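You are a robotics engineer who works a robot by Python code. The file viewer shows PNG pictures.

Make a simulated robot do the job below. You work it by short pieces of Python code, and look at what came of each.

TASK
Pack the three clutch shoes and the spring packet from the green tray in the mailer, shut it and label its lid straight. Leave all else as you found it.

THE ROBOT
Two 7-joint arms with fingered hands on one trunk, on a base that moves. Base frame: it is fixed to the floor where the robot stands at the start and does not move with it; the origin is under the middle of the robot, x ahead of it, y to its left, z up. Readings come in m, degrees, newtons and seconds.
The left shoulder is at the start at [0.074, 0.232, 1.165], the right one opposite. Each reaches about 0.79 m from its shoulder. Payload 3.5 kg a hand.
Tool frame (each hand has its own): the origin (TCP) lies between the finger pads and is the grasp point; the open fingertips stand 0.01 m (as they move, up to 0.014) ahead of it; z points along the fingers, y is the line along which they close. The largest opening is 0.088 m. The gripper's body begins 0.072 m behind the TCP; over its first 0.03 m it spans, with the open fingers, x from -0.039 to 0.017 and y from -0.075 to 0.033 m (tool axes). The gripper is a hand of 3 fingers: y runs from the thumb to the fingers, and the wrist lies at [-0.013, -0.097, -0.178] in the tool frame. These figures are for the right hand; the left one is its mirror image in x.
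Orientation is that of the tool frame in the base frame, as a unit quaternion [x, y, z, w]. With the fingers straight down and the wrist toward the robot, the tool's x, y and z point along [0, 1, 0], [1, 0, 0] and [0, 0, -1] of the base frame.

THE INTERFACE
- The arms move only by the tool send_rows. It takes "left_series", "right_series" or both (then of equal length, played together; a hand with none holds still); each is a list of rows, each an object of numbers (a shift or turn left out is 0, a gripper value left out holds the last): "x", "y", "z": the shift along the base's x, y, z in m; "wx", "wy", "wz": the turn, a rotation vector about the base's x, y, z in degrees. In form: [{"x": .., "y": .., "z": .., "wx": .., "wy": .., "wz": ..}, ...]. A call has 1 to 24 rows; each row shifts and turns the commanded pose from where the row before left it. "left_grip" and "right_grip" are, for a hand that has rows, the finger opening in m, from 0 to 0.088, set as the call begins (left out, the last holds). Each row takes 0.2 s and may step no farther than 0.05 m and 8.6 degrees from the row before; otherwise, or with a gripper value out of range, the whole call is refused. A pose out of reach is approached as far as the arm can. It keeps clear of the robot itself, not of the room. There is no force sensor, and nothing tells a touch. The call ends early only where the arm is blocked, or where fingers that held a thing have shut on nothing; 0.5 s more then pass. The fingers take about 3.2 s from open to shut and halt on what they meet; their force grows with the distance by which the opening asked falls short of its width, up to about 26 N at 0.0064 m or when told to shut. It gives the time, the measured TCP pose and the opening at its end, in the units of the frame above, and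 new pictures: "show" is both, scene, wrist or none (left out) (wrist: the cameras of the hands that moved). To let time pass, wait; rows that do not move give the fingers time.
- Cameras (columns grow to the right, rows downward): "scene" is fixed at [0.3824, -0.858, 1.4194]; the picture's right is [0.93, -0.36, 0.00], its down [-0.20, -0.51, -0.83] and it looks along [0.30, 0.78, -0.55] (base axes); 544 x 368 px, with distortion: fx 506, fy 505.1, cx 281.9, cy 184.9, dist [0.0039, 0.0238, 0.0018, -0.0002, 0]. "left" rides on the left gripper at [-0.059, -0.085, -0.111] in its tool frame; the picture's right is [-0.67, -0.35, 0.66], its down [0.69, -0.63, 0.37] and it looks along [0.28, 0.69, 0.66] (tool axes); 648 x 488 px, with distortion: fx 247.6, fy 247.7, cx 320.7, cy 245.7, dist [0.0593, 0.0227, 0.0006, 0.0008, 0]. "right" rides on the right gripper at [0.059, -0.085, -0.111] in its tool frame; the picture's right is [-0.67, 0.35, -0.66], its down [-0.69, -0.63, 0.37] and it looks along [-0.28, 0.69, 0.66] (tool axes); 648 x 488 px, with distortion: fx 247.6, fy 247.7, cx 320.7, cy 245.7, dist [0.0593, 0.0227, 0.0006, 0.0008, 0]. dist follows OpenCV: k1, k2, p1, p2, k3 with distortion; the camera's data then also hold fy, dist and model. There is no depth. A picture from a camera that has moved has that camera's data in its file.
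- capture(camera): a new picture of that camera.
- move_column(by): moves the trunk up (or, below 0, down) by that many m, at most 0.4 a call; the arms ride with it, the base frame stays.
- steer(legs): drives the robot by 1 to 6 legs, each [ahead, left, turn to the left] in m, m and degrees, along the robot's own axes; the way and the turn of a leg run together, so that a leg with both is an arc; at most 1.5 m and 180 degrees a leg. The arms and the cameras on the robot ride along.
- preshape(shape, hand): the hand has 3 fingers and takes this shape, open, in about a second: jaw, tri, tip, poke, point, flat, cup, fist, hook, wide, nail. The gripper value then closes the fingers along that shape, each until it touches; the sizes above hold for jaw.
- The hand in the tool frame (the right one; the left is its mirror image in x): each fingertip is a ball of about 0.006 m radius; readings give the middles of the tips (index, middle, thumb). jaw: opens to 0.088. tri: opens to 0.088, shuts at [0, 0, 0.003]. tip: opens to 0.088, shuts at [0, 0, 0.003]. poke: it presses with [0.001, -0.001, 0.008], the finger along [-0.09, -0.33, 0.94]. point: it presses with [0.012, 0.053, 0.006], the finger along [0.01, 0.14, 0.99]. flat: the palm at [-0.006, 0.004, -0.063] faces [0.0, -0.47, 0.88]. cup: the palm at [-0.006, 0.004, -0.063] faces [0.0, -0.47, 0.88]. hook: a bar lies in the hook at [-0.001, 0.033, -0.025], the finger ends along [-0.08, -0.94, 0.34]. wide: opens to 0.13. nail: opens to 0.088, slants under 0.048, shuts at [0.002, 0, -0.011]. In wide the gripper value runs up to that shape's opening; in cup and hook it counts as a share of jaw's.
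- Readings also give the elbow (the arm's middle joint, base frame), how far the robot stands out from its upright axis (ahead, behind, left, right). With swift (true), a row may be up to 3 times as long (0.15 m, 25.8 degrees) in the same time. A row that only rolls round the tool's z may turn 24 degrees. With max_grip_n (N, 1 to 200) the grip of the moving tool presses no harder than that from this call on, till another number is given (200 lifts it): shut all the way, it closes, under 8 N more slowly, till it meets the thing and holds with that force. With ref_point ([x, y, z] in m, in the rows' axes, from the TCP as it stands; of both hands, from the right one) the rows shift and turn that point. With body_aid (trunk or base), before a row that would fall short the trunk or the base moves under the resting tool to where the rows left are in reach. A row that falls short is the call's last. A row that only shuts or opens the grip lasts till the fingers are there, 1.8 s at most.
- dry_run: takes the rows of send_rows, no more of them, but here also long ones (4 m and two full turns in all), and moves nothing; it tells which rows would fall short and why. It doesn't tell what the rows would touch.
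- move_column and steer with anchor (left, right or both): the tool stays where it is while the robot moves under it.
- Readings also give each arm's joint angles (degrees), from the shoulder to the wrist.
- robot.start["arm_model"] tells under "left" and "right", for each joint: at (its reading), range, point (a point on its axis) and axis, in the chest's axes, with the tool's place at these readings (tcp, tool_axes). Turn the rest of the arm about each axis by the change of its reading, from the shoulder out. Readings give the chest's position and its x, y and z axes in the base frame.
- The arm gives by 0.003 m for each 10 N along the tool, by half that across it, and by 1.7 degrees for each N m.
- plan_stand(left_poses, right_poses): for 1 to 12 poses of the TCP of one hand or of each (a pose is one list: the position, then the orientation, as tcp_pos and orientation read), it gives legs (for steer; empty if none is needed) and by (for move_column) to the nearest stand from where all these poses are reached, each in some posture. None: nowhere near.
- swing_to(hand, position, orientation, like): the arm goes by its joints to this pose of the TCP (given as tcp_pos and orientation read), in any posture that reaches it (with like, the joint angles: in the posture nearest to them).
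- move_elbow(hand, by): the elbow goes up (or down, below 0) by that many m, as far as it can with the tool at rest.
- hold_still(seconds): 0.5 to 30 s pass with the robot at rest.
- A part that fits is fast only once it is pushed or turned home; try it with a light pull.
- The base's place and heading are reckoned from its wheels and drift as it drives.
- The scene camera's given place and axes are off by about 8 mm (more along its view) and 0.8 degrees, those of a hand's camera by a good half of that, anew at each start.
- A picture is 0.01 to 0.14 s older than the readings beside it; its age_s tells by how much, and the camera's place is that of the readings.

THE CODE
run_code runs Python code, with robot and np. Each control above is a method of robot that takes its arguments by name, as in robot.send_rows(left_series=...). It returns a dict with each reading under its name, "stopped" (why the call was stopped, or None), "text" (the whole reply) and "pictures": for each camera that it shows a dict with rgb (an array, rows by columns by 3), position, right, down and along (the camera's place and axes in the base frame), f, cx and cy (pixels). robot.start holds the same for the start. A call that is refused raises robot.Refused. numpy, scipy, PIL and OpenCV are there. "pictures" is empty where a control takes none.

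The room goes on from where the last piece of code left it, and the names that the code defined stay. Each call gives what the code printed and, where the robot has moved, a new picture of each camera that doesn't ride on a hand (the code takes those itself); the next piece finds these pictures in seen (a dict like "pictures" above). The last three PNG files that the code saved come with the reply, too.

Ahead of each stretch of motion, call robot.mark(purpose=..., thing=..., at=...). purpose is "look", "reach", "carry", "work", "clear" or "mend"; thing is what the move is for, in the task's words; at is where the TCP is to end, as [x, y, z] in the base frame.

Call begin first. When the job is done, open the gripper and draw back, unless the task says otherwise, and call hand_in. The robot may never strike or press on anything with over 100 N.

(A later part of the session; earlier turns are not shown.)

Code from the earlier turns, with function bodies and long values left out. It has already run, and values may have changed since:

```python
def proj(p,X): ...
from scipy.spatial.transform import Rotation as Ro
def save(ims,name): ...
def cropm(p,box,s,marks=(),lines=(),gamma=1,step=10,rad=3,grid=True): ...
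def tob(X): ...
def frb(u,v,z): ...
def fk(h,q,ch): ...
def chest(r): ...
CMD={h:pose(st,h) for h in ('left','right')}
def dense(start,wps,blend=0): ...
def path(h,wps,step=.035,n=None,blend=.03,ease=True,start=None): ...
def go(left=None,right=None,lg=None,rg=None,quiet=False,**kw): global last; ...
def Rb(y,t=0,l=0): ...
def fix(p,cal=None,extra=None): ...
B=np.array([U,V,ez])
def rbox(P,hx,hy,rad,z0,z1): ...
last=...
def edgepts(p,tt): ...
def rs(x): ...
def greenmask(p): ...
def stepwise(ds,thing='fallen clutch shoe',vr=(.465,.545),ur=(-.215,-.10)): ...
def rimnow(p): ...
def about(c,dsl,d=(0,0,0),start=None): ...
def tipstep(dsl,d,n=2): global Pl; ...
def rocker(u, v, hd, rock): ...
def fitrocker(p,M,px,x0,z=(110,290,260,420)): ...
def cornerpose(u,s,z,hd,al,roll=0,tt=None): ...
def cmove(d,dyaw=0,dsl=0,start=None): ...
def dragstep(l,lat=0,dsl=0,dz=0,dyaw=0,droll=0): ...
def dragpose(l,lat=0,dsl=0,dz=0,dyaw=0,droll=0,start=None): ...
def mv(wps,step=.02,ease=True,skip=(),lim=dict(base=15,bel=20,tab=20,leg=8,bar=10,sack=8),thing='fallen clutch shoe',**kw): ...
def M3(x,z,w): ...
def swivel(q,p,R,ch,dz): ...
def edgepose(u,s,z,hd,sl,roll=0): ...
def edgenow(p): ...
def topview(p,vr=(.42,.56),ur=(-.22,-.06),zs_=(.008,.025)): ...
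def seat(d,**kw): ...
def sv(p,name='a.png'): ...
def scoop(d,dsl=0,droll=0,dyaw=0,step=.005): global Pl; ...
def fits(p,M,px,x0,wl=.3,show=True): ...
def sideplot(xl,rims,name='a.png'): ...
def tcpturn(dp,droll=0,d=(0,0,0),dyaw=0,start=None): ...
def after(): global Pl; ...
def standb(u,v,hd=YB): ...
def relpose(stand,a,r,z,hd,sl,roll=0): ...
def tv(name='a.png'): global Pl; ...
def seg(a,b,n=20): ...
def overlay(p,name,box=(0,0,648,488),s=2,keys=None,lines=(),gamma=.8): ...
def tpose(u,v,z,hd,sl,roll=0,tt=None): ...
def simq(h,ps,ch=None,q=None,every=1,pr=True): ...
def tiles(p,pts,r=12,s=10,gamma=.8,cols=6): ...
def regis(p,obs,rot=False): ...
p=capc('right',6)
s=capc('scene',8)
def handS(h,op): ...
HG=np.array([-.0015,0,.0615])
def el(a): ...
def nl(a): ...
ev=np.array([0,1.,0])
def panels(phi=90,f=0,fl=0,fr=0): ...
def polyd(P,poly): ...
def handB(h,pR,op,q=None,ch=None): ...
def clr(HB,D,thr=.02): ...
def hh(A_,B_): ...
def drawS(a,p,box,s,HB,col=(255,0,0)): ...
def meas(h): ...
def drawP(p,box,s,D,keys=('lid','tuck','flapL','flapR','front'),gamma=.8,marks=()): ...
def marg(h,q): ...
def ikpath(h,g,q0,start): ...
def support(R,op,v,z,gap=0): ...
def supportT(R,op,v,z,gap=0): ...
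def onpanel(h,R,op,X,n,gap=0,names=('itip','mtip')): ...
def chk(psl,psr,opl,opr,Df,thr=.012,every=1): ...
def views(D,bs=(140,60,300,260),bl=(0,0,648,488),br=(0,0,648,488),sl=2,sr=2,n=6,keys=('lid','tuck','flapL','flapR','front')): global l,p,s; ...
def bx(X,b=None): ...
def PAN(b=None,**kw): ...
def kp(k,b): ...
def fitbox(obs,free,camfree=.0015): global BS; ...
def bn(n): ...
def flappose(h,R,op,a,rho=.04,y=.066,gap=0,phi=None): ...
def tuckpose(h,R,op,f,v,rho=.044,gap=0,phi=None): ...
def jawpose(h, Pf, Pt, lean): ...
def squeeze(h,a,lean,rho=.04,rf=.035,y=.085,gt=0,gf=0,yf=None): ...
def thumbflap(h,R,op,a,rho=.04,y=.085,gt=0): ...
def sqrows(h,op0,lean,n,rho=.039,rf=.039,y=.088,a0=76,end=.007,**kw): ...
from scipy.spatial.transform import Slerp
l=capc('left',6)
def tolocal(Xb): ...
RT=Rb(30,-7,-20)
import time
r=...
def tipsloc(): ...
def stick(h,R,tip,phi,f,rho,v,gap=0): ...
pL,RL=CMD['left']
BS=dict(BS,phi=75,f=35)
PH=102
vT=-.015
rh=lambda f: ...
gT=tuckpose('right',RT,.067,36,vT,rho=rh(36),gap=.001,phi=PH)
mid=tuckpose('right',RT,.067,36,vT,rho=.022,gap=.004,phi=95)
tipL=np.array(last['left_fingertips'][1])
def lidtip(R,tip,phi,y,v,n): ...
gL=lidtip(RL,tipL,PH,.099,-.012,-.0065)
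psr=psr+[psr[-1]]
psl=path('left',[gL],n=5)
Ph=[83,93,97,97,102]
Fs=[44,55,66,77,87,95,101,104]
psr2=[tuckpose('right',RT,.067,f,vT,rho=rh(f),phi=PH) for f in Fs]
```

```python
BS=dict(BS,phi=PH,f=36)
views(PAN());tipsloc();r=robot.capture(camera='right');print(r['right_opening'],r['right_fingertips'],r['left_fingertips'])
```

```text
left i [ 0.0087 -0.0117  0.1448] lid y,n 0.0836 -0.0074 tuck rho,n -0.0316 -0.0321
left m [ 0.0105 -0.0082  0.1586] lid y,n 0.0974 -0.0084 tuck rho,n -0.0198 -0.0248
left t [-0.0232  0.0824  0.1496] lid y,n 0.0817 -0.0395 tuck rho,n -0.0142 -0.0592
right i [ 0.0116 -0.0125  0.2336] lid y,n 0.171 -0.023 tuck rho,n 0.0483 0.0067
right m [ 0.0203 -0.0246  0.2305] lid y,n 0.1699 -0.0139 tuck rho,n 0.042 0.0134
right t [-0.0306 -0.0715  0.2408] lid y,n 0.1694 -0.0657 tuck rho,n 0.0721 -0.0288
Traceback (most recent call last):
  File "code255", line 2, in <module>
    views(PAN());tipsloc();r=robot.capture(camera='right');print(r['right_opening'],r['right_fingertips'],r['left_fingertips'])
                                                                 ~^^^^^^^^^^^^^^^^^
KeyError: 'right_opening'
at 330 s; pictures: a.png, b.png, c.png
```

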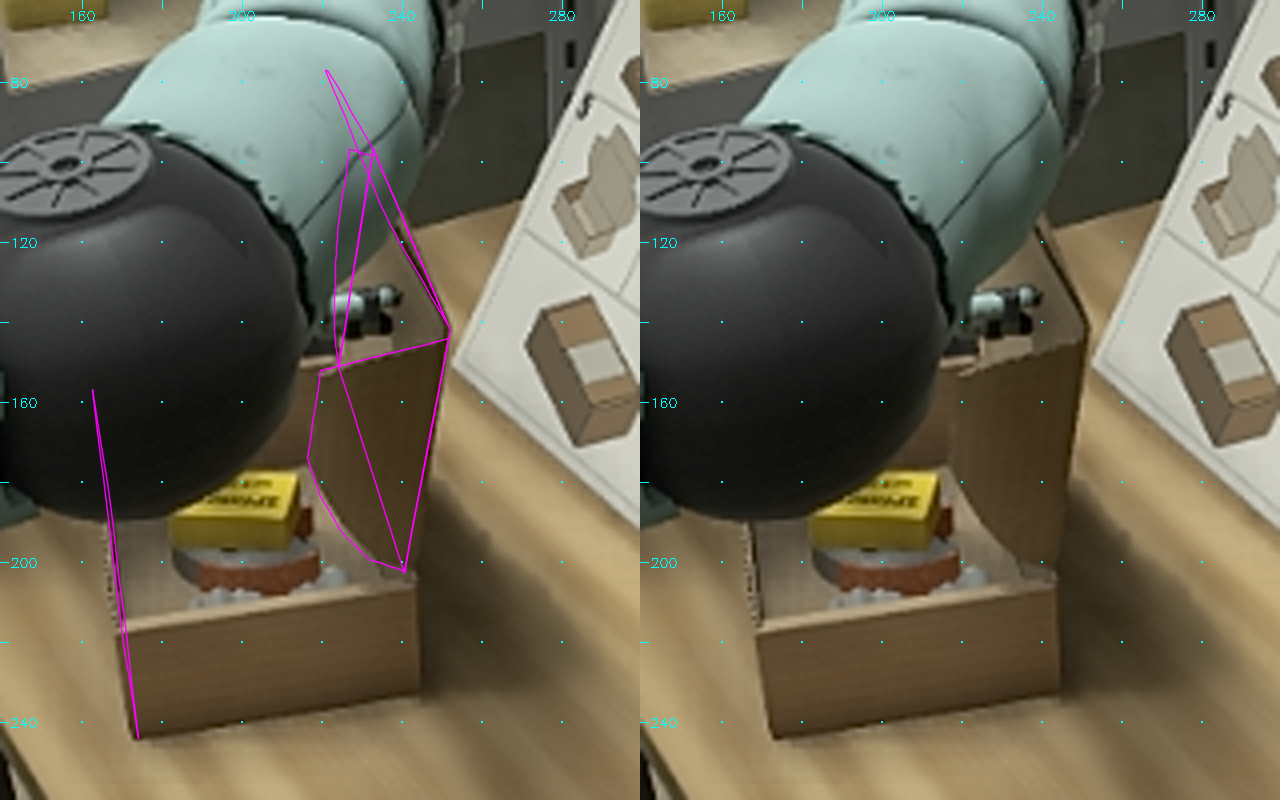

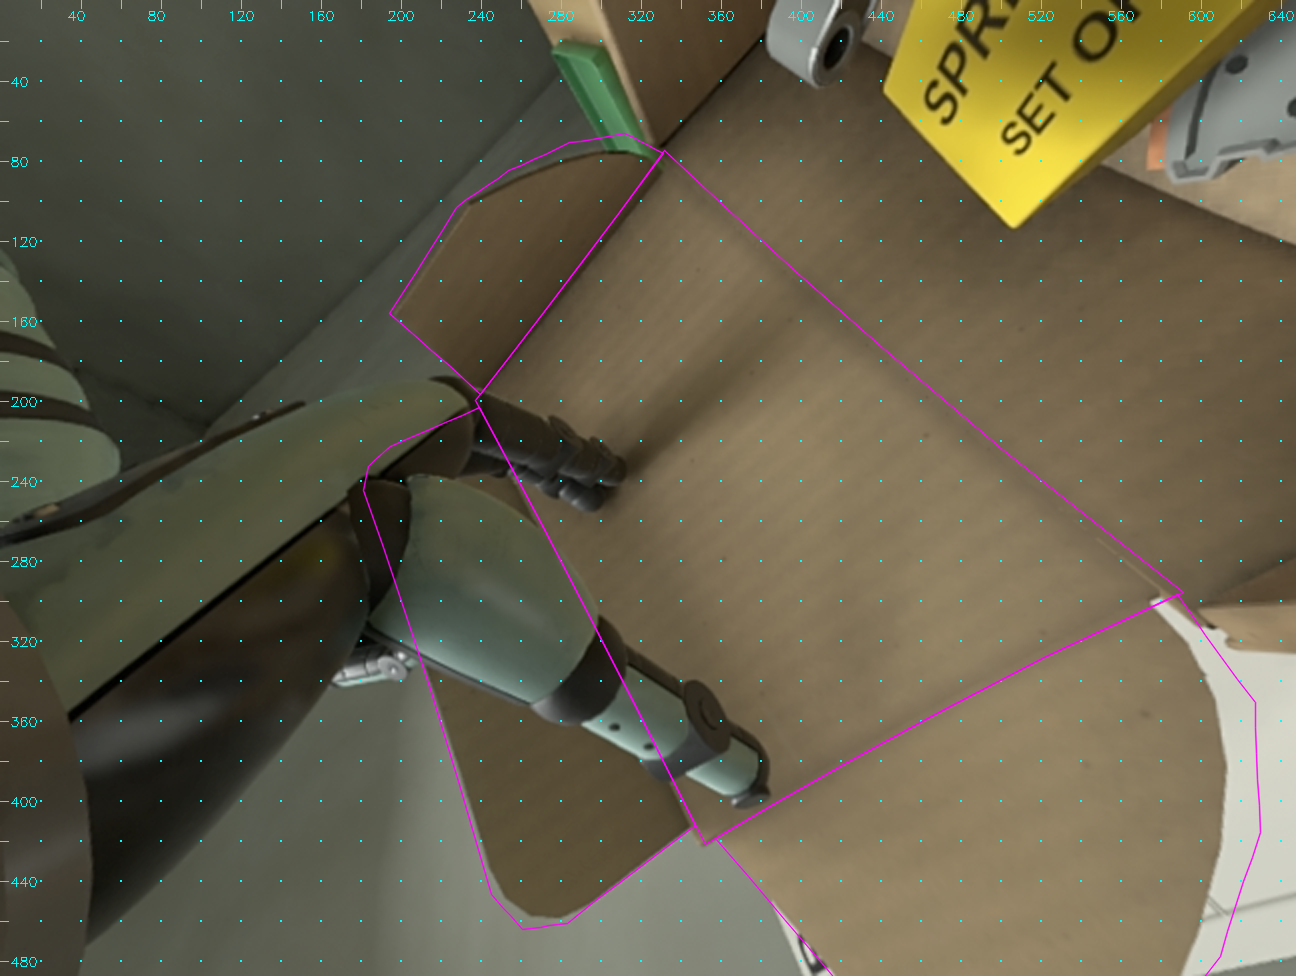

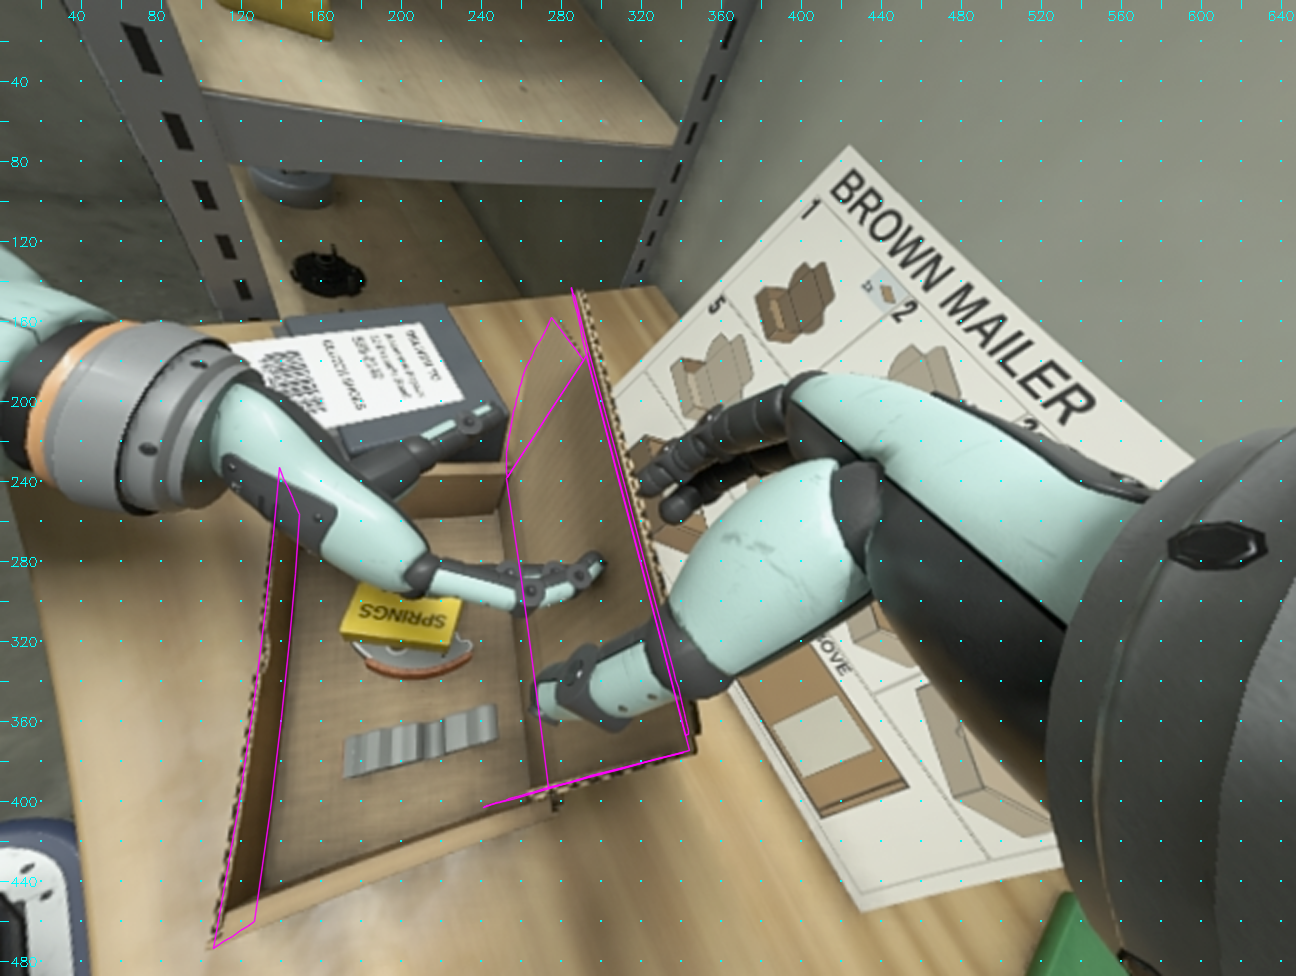

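```python
Fs=[44,55,66,77,87,95,101,104]
psr2=[tuckpose('right',RT,.060,f,-.018,rho=rh(f),phi=102.5) for f in Fs]
print([((g[0]-CMD['right'][0])@B.T*1000).round(1).tolist() for g in psr2])
robot.mark(purpose='work',thing="mailer's tuck flap",at=psr2[-1][0].round(4).tolist())
go(None,psr2)
BS=dict(BS,phi=102.5,f=100)
views(PAN());tipsloc();print(last['right_fingertips'],last['left_fingertips'])
```

```text
[[-3.6, 1.2, -2.5], [-11.0, 3.5, -7.7], [-17.0, 5.5, -14.3], [-21.3, 6.9, -21.8], [-23.4, 7.6, -27.3], [-24.5, 7.9, -31.8], [-24.9, 8.1, -35.1], [-25.0, 8.1, -36.8]]
t 331.6 stopped None
right [ 0.5455 -0.0677  1.0116] box [-41.1 -30.7 207.3] err mm [-0.9 -0.6  4.2] deg [ 0.4 -0.5 -0.1] open 0.0678 q [90.8, 50.5, -69.0, 91.4, 110.9, -66.2, 53.4] elbow [0.4176, -0.438, 1.1734]
left i [ 0.0089 -0.0118  0.1453] lid y,n 0.0841 -0.008 tuck rho,n 0.0155 -0.0418
left m [ 0.0114 -0.0111  0.1588] lid y,n 0.0978 -0.0085 tuck rho,n 0.0136 -0.0283
left t [-0.0226  0.0825  0.1501] lid y,n 0.0819 -0.0398 tuck rho,n 0.0472 -0.0384
right i [-0.0156 -0.0126  0.201 ] lid y,n 0.1332 -0.044 tuck rho,n 0.0424 0.0127
right m [-0.0042 -0.0206  0.1977] lid y,n 0.1324 -0.0321 tuck rho,n 0.0309 0.0099
right t [-0.0613 -0.0748  0.209 ] lid y,n 0.1311 -0.0903 tuck rho,n 0.0884 0.0187
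[[0.0051, 0.0378, 0.0044], [-0.009, 0.0393, 0.0026], [0.0008, -0.0396, 0.0029]] [[-0.0049, 0.0496, 0.0022], [0.0088, 0.0497, 0.0024], [-0.0005, -0.0498, 0.0005]]
at 332 s; pictures: scene, a.png, b.png, c.png
```

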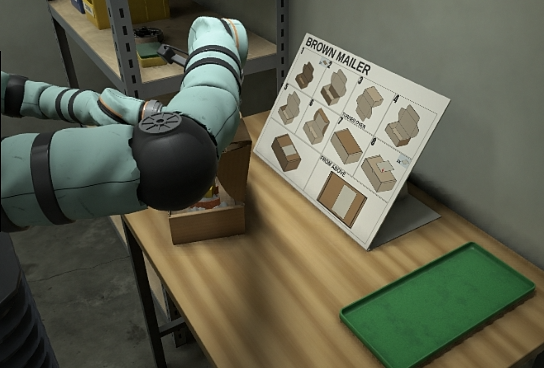

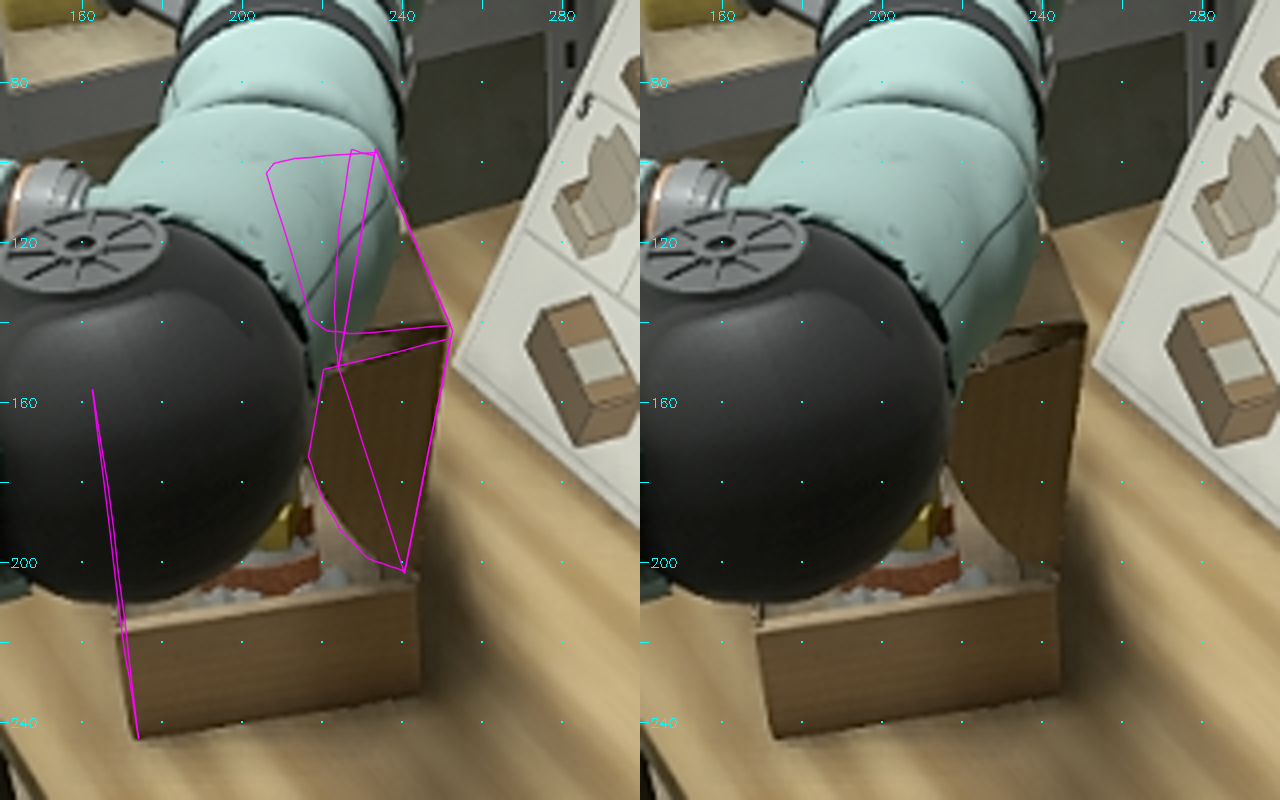

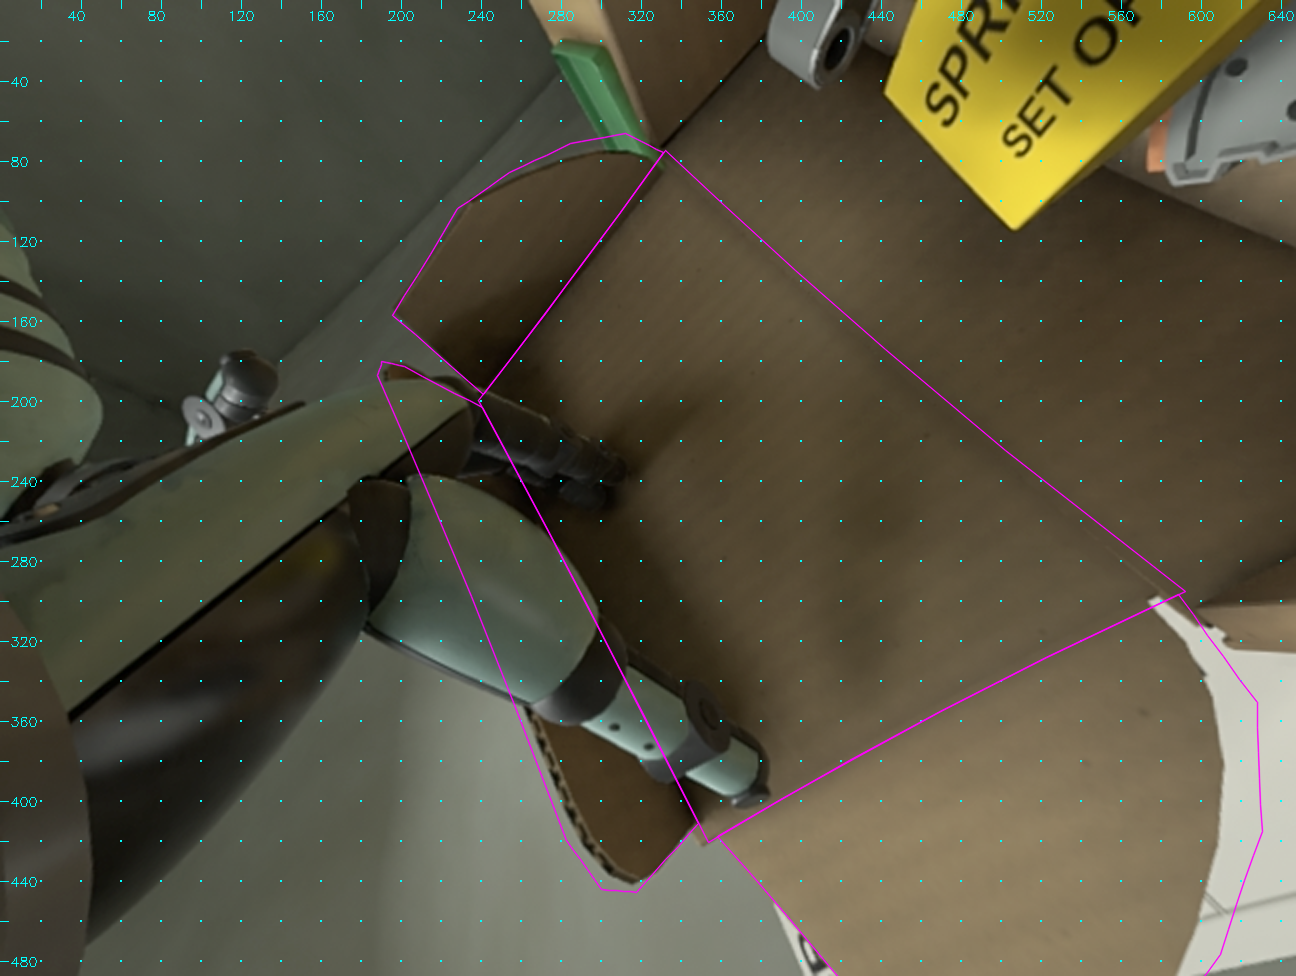

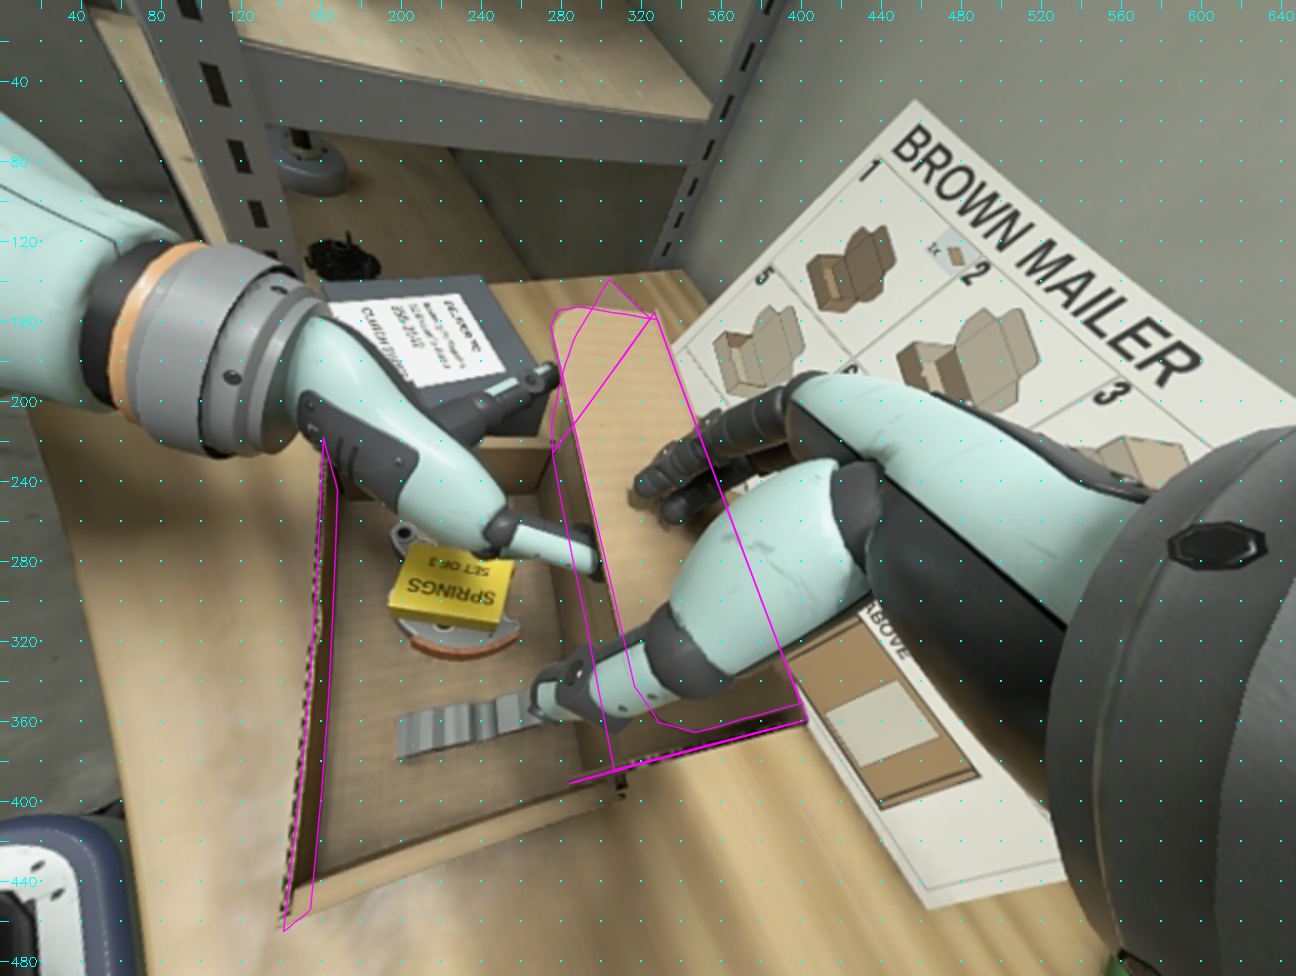

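```python
ch=chest(last);ql=np.array(last['left_joint angles']);qr=np.array(last['right_joint angles'])
HR=handB('right',meas('right'),.0665,qr,ch)
BS=dict(BS,phi=102.3,f=104)
SH=fk('left',ql,ch)[2][1];WT=np.array([.013,-.097,-.178])
print(tob(SH),np.linalg.norm(fk('left',ql,ch)[2][5]-SH),np.linalg.norm(CMD['left'][0]+CMD['left'][1]@WT-SH))
rf=lambda a:.047-.0055*np.radians(max(0,a-45))
for a in(0,45,90,115,140):
  print('a',a)
  for lean in(25,35,45,55,65):
    row=[]
    for ly in(10,0,-10,-20,-30):
        R=Rb(BS['yaw']+ly,-8,lean);g=thumbflap('left',R,.04,a,rf(a),.072);A_=handB('left',g,.04);c=clr(A_,PAN(fl=a),.05)
        row.append('%d:d%.0f f%d l%d t%d p%d h%d'%(ly,1000*np.linalg.norm(g[0]+R@WT-SH),c['flapL'][0],c.get('lid',(50,))[0],c.get('tuck',(50,))[0],c.get('post',(50,))[0],hh(A_,HR)[0]))
    print('  lean',lean,' | '.join(row))
```

```text
[-0.51772253  0.23833061  0.33810404] 0.39208669663023793 0.39570211010071904
a 0
  lean 25 10:d558 f-7 l40 t50 p50 h119 | 0:d575 f-6 l40 t50 p50 h127 | -10:d593 f-5 l40 t50 p50 h134 | -20:d610 f-4 l40 t50 p50 h141 | -30:d627 f-3 l40 t50 p50 h145
  lean 35 10:d563 f-5 l40 t50 p50 h142 | 0:d585 f-4 l40 t50 p50 h149 | -10:d607 f-2 l40 t50 p50 h156 | -20:d629 f-1 l40 t50 p50 h159 | -30:d649 f0 l40 t50 p50 h150
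  lean 45 10:d571 f-4 l40 t50 p50 h163 | 0:d596 f-3 l40 t50 p50 h163 | -10:d622 f-1 l40 t50 p50 h163 | -20:d646 f0 l40 t50 p50 h157 | -30:d669 f0 l40 t50 p50 h149
  lean 55 10:d580 f-3 l40 t50 p50 h163 | 0:d608 f-2 l40 t50 p50 h163 | -10:d636 f-1 l40 t50 p50 h163 | -20:d663 f0 l40 t50 p50 h157 | -30:d688 f0 l40 t50 p50 h148
  lean 65 10:d589 f-2 l40 t50 p50 h163 | 0:d620 f-1 l40 t50 p50 h163 | -10:d650 f0 l40 t50 p50 h163 | -20:d678 f0 l40 t50 p50 h156 | -30:d704 f0 l40 t50 p50 h148
a 45
  lean 25 10:d522 f0 l39 t46 p50 h122 | 0:d539 f0 l31 t46 p50 h129 | -10:d557 f0 l23 t38 p50 h135 | -20:d574 f0 l15 t28 p50 h131 | -30:d591 f0 l7 t18 p50 h120
  lean 35 10:d527 f0 l38 t50 p50 h144 | 0:d549 f0 l30 t50 p50 h149 | -10:d571 f0 l22 t44 p50 h143 | -20:d593 f0 l14 t34 p50 h134 | -30:d613 f0 l6 t25 p50 h125
  lean 45 10:d535 f0 l37 t50 p39 h149 | 0:d561 f0 l29 t50 p50 h149 | -10:d586 f0 l21 t46 p50 h142 | -20:d610 f0 l13 t39 p50 h133 | -30:d633 f0 l5 t31 p50 h126
  lean 55 10:d544 f0 l37 t50 p26 h149 | 0:d572 f0 l29 t50 p49 h149 | -10:d600 f0 l21 t47 p50 h141 | -20:d627 f0 l13 t41 p50 h132 | -30:d652 f0 l4 t34 p50 h125
  lean 65 10:d554 f0 l37 t50 p19 h149 | 0:d584 f0 l29 t50 p47 h148 | -10:d614 f0 l21 t47 p50 h140 | -20:d642 f0 l12 t42 p50 h132 | -30:d668 f0 l4 t37 p50 h124
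a 90
  lean 25 10:d499 f0 l5 t17 p50 h103 | 0:d516 f0 l1 t13 p50 h109 | -10:d534 f0 l-1 t5 p50 h108 | -20:d551 f0 l-5 t-1 p50 h97 | -30:d569 f0 l-8 t-4 p50 h86
  lean 35 10:d503 f0 l4 t24 p50 h120 | 0:d525 f0 l1 t20 p50 h119 | -10:d547 f0 l-1 t11 p50 h111 | -20:d569 f0 l-5 t4 p50 h102 | -30:d589 f0 l-8 t0 p50 h92
  lean 45 10:d510 f0 l4 t30 p50 h120 | 0:d536 f0 l0 t25 p50 h118 | -10:d561 f0 l-2 t17 p50 h110 | -20:d586 f0 l-6 t10 p50 h102 | -30:d609 f0 l-8 t5 p50 h94
  lean 55 10:d518 f0 l3 t35 p34 h120 | 0:d547 f0 l0 t29 p48 h117 | -10:d575 f0 l-2 t23 p50 h109 | -20:d602 f0 l-6 t17 p50 h101 | -30:d627 f0 l-8 t11 p50 h94
  lean 65 10:d528 f0 l3 t37 p22 h120 | 0:d558 f0 l0 t32 p41 h116 | -10:d588 f0 l-3 t27 p50 h108 | -20:d617 f0 l-6 t22 p50 h100 | -30:d643 f0 l-8 t18 p50 h93
a 115
  lean 25 10:d498 f0 l4 t0 p50 h87 | 0:d515 f0 l2 t-1 p50 h93 | -10:d532 f0 l-1 t-2 p50 h93 | -20:d550 f0 l-4 t-4 p50 h83 | -30:d567 f0 l-6 t-5 p50 h73
  lean 35 10:d501 f0 l4 t7 p50 h104 | 0:d523 f0 l4 t6 p50 h104 | -10:d545 f0 l2 t4 p50 h99 | -20:d567 f0 l-2 t2 p50 h90 | -30:d588 f-1 l-7 t-3 p50 h80
  lean 45 10:d507 f0 l4 t15 p50 h105 | 0:d533 f0 l3 t13 p50 h105 | -10:d558 f0 l1 t9 p50 h98 | -20:d583 f0 l-3 t7 p50 h90 | -30:d607 f0 l-7 t2 p50 h82
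  lean 55 10:d515 f0 l4 t21 p50 h105 | 0:d543 f0 l3 t20 p50 h104 | -10:d572 f0 l1 t15 p50 h97 | -20:d599 f0 l-3 t12 p50 h89 | -30:d624 f0 l-7 t11 p50 h82
  lean 65 10:d524 f0 l4 t27 p37 h105 | 0:d554 f0 l3 t25 p50 h103 | -10:d585 f0 l0 t21 p50 h96 | -20:d614 f0 l-3 t18 p50 h88 | -30:d640 f0 l-6 t17 p50 h81
a 140
  lean 25 10:d505 f0 l0 t-12 p50 h70 | 0:d521 f0 l-3 t-12 p50 h76 | -10:d539 f0 l-2 t-12 p50 h82 | -20:d556 f0 l0 t-12 p50 h77 | -30:d574 f0 l1 t-12 p50 h67
  lean 35 10:d507 f0 l6 t-6 p50 h90 | 0:d529 f0 l1 t-6 p50 h91 | -10:d551 f0 l-2 t-7 p50 h91 | -20:d572 f0 l-2 t-9 p50 h84 | -30:d593 f0 l-1 t-11 p50 h75
  lean 45 10:d512 f0 l11 t3 p50 h94 | 0:d538 f0 l8 t3 p50 h94 | -10:d563 f0 l4 t2 p50 h92 | -20:d588 f0 l2 t0 p50 h85 | -30:d612 f0 l1 t-3 p50 h77
  lean 55 10:d519 f0 l14 t11 p50 h94 | 0:d548 f0 l13 t11 p50 h94 | -10:d576 f0 l10 t11 p50 h91 | -20:d604 f0 l6 t9 p50 h84 | -30:d630 f0 l1 t6 p50 h77
  lean 65 10:d528 f0 l13 t18 p50 h94 | 0:d559 f0 l12 t18 p50 h94 | -10:d589 f0 l10 t18 p50 h90 | -20:d618 f0 l6 t17 p50 h83 | -30:d645 f0 l1 t15 p50 h76
at 332 s; pictures: none, as the robot has not moved
```

```python
from scipy.optimize import minimize
def LR(ly,t,lean): return Rb(BS['yaw']+ly,t,lean)
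def minclr(A_,D,other=None,extra=None):
    c=clr(A_,D,1);d={k:v[0]/1000 for k,v in c.items()}
    if other is not None:d['hh']=hh(A_,other)[0]/1000-.015
    d['post']-=.015;d['shelf']-=.015
    return d
def clrf(HB,D):
    nm,P,r=HB;out=[(polyd(P,v)-r-.0015).min() for v in D.values()]
    out+=[(rbox(P-[-.014,.198,0],.07,.059,.001,0,.073)-r).min(),(rbox(P-[-.062,.37,0],.023,.02,.001,-.8,1)-r).min()-.02,(rbox(P-[.075,-.119,0],.282,.437,.001,-.03,0)-r).min(),(polyd(P,np.array([[.134,-.267,0],[.134,.155,0],[.273,.155,.243],[.273,-.267,.243]]))-r).min()-.01]
    return min(out)
def optpath(h,g0,g1,vias,D,opf,other=None,want=.014,n=22,it=600):
    S=fk(h,np.array(last[h+'_joint angles']),chest(last))[2][1];W=WT*[1 if h=='left' else -1,1,1];sl=Slerp([0,1],Ro.from_matrix([g0[1],g1[1]]))
    def mk(x): return [(frb(*v[:3]),sl(np.clip(v[3]*5,0,1)).as_matrix()) for v in x.reshape(-1,4)]+[g1]
    def cost(x):
        Pp,Q,L=dense(g0,mk(x),.03);c=L+np.linalg.norm(np.diff(Pp,axis=0),axis=1).sum()*.5
        for k,i in enumerate(np.linspace(0,399,n+2)[1:-1].astype(int)):
            g=(Pp[i],Q[int(i)].as_matrix());A_=handB(h,g,opf(i/399));d=clrf(A_,D)
            if other is not None:d=min(d,(np.linalg.norm(A_[1][:,None]-other[1][None],axis=-1)-A_[2][:,None]-other[2][None]).min()-.02)
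            w=want*min(1,(k+1)/3,(n-k)/2);dd=np.linalg.norm(g[0]+g[1]@W-S);c+=20*max(0,w-d)+20*max(0,dd-.572)+20*max(0,.29-dd)
        return c
    x0=np.array([[*v[:3],v[3]/5] for v in vias]).ravel()
    r_=minimize(cost,x0,method='Nelder-Mead',options=dict(maxfev=it,initial_simplex=np.vstack([x0,x0+.025*np.eye(len(x0))])))
    print(round(cost(x0),3),round(r_.fun,3),(r_.x.reshape(-1,4)*[1,1,1,5]).round(3));return mk(r_.x)
OPF=.046;RF0=LR(13,-6,45)
gF0=thumbflap('left',RF0,OPF,0,.068,.074,gt=.004);print(tob(gF0[0]),np.linalg.norm(gF0[0]+RF0@WT-SH),np.degrees(Ro.from_matrix(RF0@RL.T).magnitude()))
t0=time.time()
wps=optpath('left',CMD['left'],gF0,[(-.08,.07,.15,.05),(-.07,.17,.24,.5),(.06,.17,.22,.9)],PAN(),lambda t:max(OPF,.088-.13*t),HR);print(time.time()-t0)
psl=path('left',wps,n=23)
chk(psl,None,lambda i:max(OPF,.088-.0055*(i+1)),.0665,PAN(),thr=.025)
```

```text
[0.10986173 0.14761655 0.13061452] 0.5714434649617044 141.55002469753575
3.278 0.898 [[-0.061  0.07   0.153  0.109]
 [-0.016  0.143  0.213  0.479]
 [ 0.075  0.152  0.24   0.8  ]]
18.844125032424927
0 L {'lid': (19, 'itip'), 'tuck': (4, 'm2')} R {'lid': (19, 'm0'), 'tuck': (0, 'mtip')} hh (19, 'm1', 'itip') 0.0
1 L {'tuck': (13, 'm0')} R {'lid': (19, 'm0'), 'tuck': (0, 'mtip')} hh (31, 'm0', 'itip') 0.0
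2 L {'tuck': (22, 'mtip')} R {'lid': (19, 'm0'), 'tuck': (0, 'mtip')} hh (46, 'mtip', 'itip') 0.0
3 L {'tuck': (20, 'mtip')} R {'lid': (19, 'm0'), 'tuck': (0, 'mtip')} hh (50, 'm0', 'itip') 0.0
4 L {'tuck': (16, 'mtip')} R {'lid': (19, 'm0'), 'tuck': (0, 'mtip')} hh (54, 'm1', 'itip') 0.0
5 L {'tuck': (14, 'mtip')} R {'lid': (19, 'm0'), 'tuck': (0, 'mtip')} hh (60, 'i1', 'itip') 0.0
6 L {'tuck': (15, 'mtip')} R {'lid': (19, 'm0'), 'tuck': (0, 'mtip')} hh (67, 'i1', 'itip') 0.0
7 L {'tuck': (17, 'itip')} R {'lid': (19, 'm0'), 'tuck': (0, 'mtip')} hh (76, 'i2', 'i1') 0.0
8 L {'tuck': (21, 'itip')} R {'lid': (19, 'm0'), 'tuck': (0, 'mtip')} hh (84, 'i2', 'i1') 0.0
9 L {} R {'lid': (19, 'm0'), 'tuck': (0, 'mtip')} hh (93, 'i2', 'i2') 0.0
10 L {} R {'lid': (19, 'm0'), 'tuck': (0, 'mtip')} hh (102, 'i2', 'i2') 0.0
11 L {} R {'lid': (19, 'm0'), 'tuck': (0, 'mtip')} hh (108, 'i2', 'i2') 0.0
12 L {} R {'lid': (19, 'm0'), 'tuck': (0, 'mtip')} hh (115, 'i1', 'i2') 0.0
13 L {} R {'lid': (19, 'm0'), 'tuck': (0, 'mtip')} hh (122, 'i1', 'i2') 0.0
14 L {'post': (24, 'arm')} R {'lid': (19, 'm0'), 'tuck': (0, 'mtip')} hh (131, 'i0', 'i2') 0.0
15 L {'post': (11, 'arm')} R {'lid': (19, 'm0'), 'tuck': (0, 'mtip')} hh (139, 'itip', 'i2') 0.0
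16 L {'post': (0, 'arm')} R {'lid': (19, 'm0'), 'tuck': (0, 'mtip')} hh (148, 'itip', 'i2') 0.0
17 L {'post': (-7, 'arm')} R {'lid': (19, 'm0'), 'tuck': (0, 'mtip')} hh (157, 'itip', 'i2') 0.0
18 L {'post': (-10, 'arm')} R {'lid': (19, 'm0'), 'tuck': (0, 'mtip')} hh (159, 'ttip', 'i1') 0.0
19 L {'flapL': (24, 'ttip'), 'post': (-14, 'arm')} R {'lid': (19, 'm0'), 'tuck': (0, 'mtip')} hh (162, 'ttip', 'i1') 0.0
20 L {'flapL': (8, 'ttip'), 'post': (-14, 'arm')} R {'lid': (19, 'm0'), 'tuck': (0, 'mtip')} hh (167, 'ttip', 'i1') 0.0
21 L {'flapL': (8, 'ttip'), 'post': (-11, 'arm')} R {'lid': (19, 'm0'), 'tuck': (0, 'mtip')} hh (176, 'ttip', 'i0') 0.0
22 L {'flapL': (11, 'ttip'), 'post': (-8, 'arm')} R {'lid': (19, 'm0'), 'tuck': (0, 'mtip')} hh (180, 'ctip', 'i2') 0.0
[ 69.  31. -23.  42. 105. -72.  29.] [ 85.  48. -61.  90. 109. -73.  55.]
every row is in reach
at 332 s; pictures: scene
```

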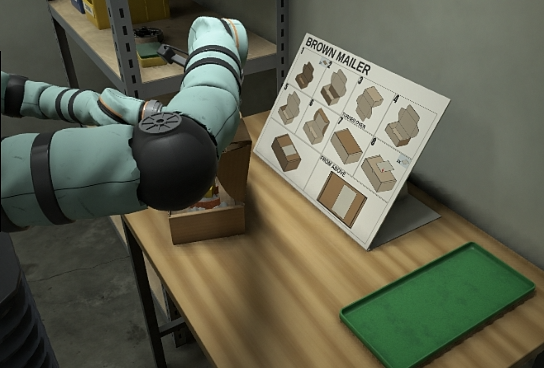

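```python
def postlines(f_):
    return [proj(f_,np.array([frb(u,v,z) for z in np.linspace(-.3,.6,20)])) for u,v in((-.085,.35),(-.04,.35),(-.085,.39))]
a=cropm(p,(0,0,324,300),3,(),postlines(fix(p)),step=20,gamma=.8);a=np.array(a)
drawS(a,p,(0,0,324,300),3,handB('left',meas('left'),.088,ql,ch))
b=np.array(cropm(s,(0,0,280,260),4,(),postlines(fix(s)),step=20,gamma=.8));drawS(b,s,(0,0,280,260),4,handB('left',meas('left'),.088,ql,ch));drawS(b,s,(0,0,280,260),4,HR,(0,0,255))
save(a,'a.png');save(b,'b.png')
for a_,rho in((0,.064),(45,.047),(90,.043),(115,.04),(140,.038),(176,.035)):
  for lean in(20,30,40,50,60):
    row=[]
    for ly in(10,0,-10):
        R=LR(ly,-4,lean);g=thumbflap('left',R,OPF if a_<120 else .03 if a_<150 else .006,a_,rho,.072);q,e=ikpath('left',g,ql,CMD['left']);A_=handB('left',g,OPF,q,ch);c=clr(A_,PAN(fl=a_),.2);Ps=fk('left',q,ch)[2]
        row.append('%d:d%.0f p%d w%s e%s'%(ly,1000*np.linalg.norm(g[0]+R@WT-SH),c['post'][0],(tob(Ps[5])*1000).round().astype(int),(tob(Ps[3])*1000).round().astype(int)))
    print(a_,'lean',lean,' | '.join(row))
```

```text
0 lean 20 10:d550 p35 w[ 31 230 299] e[-239  302  233] | 0:d565 p26 w[ 46 237 299] e[-230  303  258] | -10:d581 p28 w[ 62 240 299] e[-221  288  283]
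0 lean 30 10:d556 p15 w[ 35 258 283] e[-242  317  236] | 0:d576 p12 w[ 55 263 283] e[-229  305  265] | -10:d596 p39 w[ 74 265 283] e[-211  250  315]
0 lean 40 10:d563 p-4 w[ 39 283 263] e[-244  327  238] | 0:d587 p6 w[ 63 287 263] e[-224  296  274] | -10:d611 p17 w[ 69 283 262] e[-217  276  292]
0 lean 50 10:d572 p-17 w[ 42 304 239] e[-245  329  239] | 0:d599 p3 w[ 63 305 239] e[-220  282  283] | -10:d626 p15 w[ 65 298 238] e[-215  261  295]
0 lean 60 10:d582 p-22 w[ 44 320 211] e[-242  321  239] | 0:d611 p-9 w[ 55 316 211] e[-226  293  266] | -10:d641 p-3 w[ 57 307 213] e[-225  290  268]
45 lean 20 10:d510 p45 w[ -9 217 306] e[-258  317  203] | 0:d524 p30 w[  6 223 307] e[-249  331  230] | -10:d540 p20 w[ 21 227 307] e[-241  333  254]
45 lean 30 10:d514 p22 w[ -5 245 291] e[-263  339  207] | 0:d534 p10 w[ 14 250 291] e[-252  343  235] | -10:d554 p8 w[ 34 252 291] e[-239  333  258]
45 lean 40 10:d521 p3 w[ -2 269 271] e[-269  356  210] | 0:d545 p-7 w[ 22 274 271] e[-253  349  237] | -10:d569 p0 w[ 46 274 271] e[-236  326  260]
45 lean 50 10:d529 p-15 w[  1 290 246] e[-274  367  212] | 0:d557 p-18 w[ 28 294 246] e[-254  348  235] | -10:d584 p-2 w[ 56 292 246] e[-230  309  264]
45 lean 60 10:d539 p-27 w[  3 307 219] e[-277  369  209] | 0:d569 p-23 w[ 34 310 219] e[-252  340  231] | -10:d598 p9 w[ 60 306 220] e[-216  264  287]
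90 lean 20 10:d488 p69 w[-33 192 310] e[-265  307  186] | 0:d502 p49 w[-18 198 310] e[-256  328  214] | -10:d518 p36 w[ -2 202 310] e[-247  335  240]
90 lean 30 10:d491 p44 w[-29 220 294] e[-271  334  190] | 0:d510 p28 w[ -9 225 294] e[-260  345  219] | -10:d531 p21 w[ 11 227 294] e[-248  342  244]
90 lean 40 10:d496 p25 w[-26 244 274] e[-278  354  192] | 0:d520 p11 w[ -2 249 274] e[-263  356  222] | -10:d544 p8 w[ 23 249 274] e[-248  342  244]
90 lean 50 10:d504 p7 w[-23 265 250] e[-285  369  195] | 0:d531 p-1 w[  5 269 250] e[-266  360  220] | -10:d558 p0 w[ 33 268 250] e[-246  336  241]
90 lean 60 10:d513 p-5 w[-20 282 222] e[-290  377  195] | 0:d542 p-9 w[ 10 285 222] e[-268  358  215] | -10:d572 p-3 w[ 40 282 222] e[-244  323  237]
115 lean 20 10:d488 p83 w[-35 174 309] e[-264  293  182] | 0:d502 p61 w[-20 180 309] e[-254  315  209] | -10:d517 p47 w[ -4 184 309] e[-244  324  235]
115 lean 30 10:d490 p59 w[-31 202 293] e[-269  320  185] | 0:d509 p42 w[-12 207 293] e[-257  333  214] | -10:d529 p32 w[  9 209 293] e[-245  332  240]
115 lean 40 10:d494 p39 w[-28 226 273] e[-276  342  187] | 0:d518 p24 w[ -4 231 273] e[-261  346  217] | -10:d542 p21 w[ 21 231 273] e[-246  334  240]
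115 lean 50 10:d501 p22 w[-25 247 249] e[-283  358  189] | 0:d528 p11 w[  3 251 249] e[-264  352  216] | -10:d556 p13 w[ 30 250 249] e[-246  329  237]
115 lean 60 10:d509 p8 w[-22 264 221] e[-288  368  189] | 0:d539 p3 w[  8 267 221] e[-267  351  210] | -10:d569 p9 w[ 38 264 221] e[-244  318  233]
140 lean 20 10:d486 p93 w[-39 159 307] e[-264  281  178] | 0:d500 p69 w[-24 167 307] e[-253  306  205] | -10:d516 p53 w[ -7 172 308] e[-244  316  232]
140 lean 30 10:d488 p72 w[-35 187 292] e[-269  309  180] | 0:d507 p51 w[-15 193 292] e[-257  325  209] | -10:d528 p40 w[  6 197 292] e[-245  325  236]
140 lean 40 10:d492 p51 w[-31 212 272] e[-276  332  181] | 0:d515 p34 w[ -7 217 272] e[-261  339  212] | -10:d540 p28 w[ 18 219 272] e[-245  328  237]
140 lean 50 10:d498 p35 w[-28 233 247] e[-283  349  183] | 0:d525 p20 w[ -1 238 247] e[-264  346  211] | -10:d553 p21 w[ 28 238 247] e[-246  325  234]
140 lean 60 10:d506 p21 w[-26 249 220] e[-288  361  183] | 0:d536 p12 w[  5 253 220] e[-267  346  206] | -10:d566 p18 w[ 36 252 220] e[-245  315  229]
176 lean 20 10:d493 p102 w[-35 145 304] e[-262  268  178] | 0:d507 p76 w[-19 155 304] e[-250  294  205] | -10:d523 p59 w[ -2 162 304] e[-241  305  232]
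176 lean 30 10:d494 p81 w[-31 173 288] e[-266  297  179] | 0:d513 p59 w[-10 182 288] e[-253  313  209] | -10:d534 p46 w[ 11 187 288] e[-241  314  236]
176 lean 40 10:d497 p60 w[-27 198 268] e[-273  319  179] | 0:d521 p43 w[ -3 206 268] e[-257  327  211] | -10:d546 p35 w[ 23 209 268] e[-242  316  237]
176 lean 50 10:d503 p44 w[-24 219 244] e[-279  337  180] | 0:d530 p29 w[  4 226 244] e[-260  334  210] | -10:d559 p28 w[ 33 228 244] e[-241  312  234]
176 lean 60 10:d510 p31 w[-22 236 216] e[-284  349  181] | 0:d541 p20 w[  9 242 216] e[-263  335  205] | -10:d572 p27 w[ 41 243 216] e[-240  301  231]
at 332 s; pictures: a.png, b.png
```

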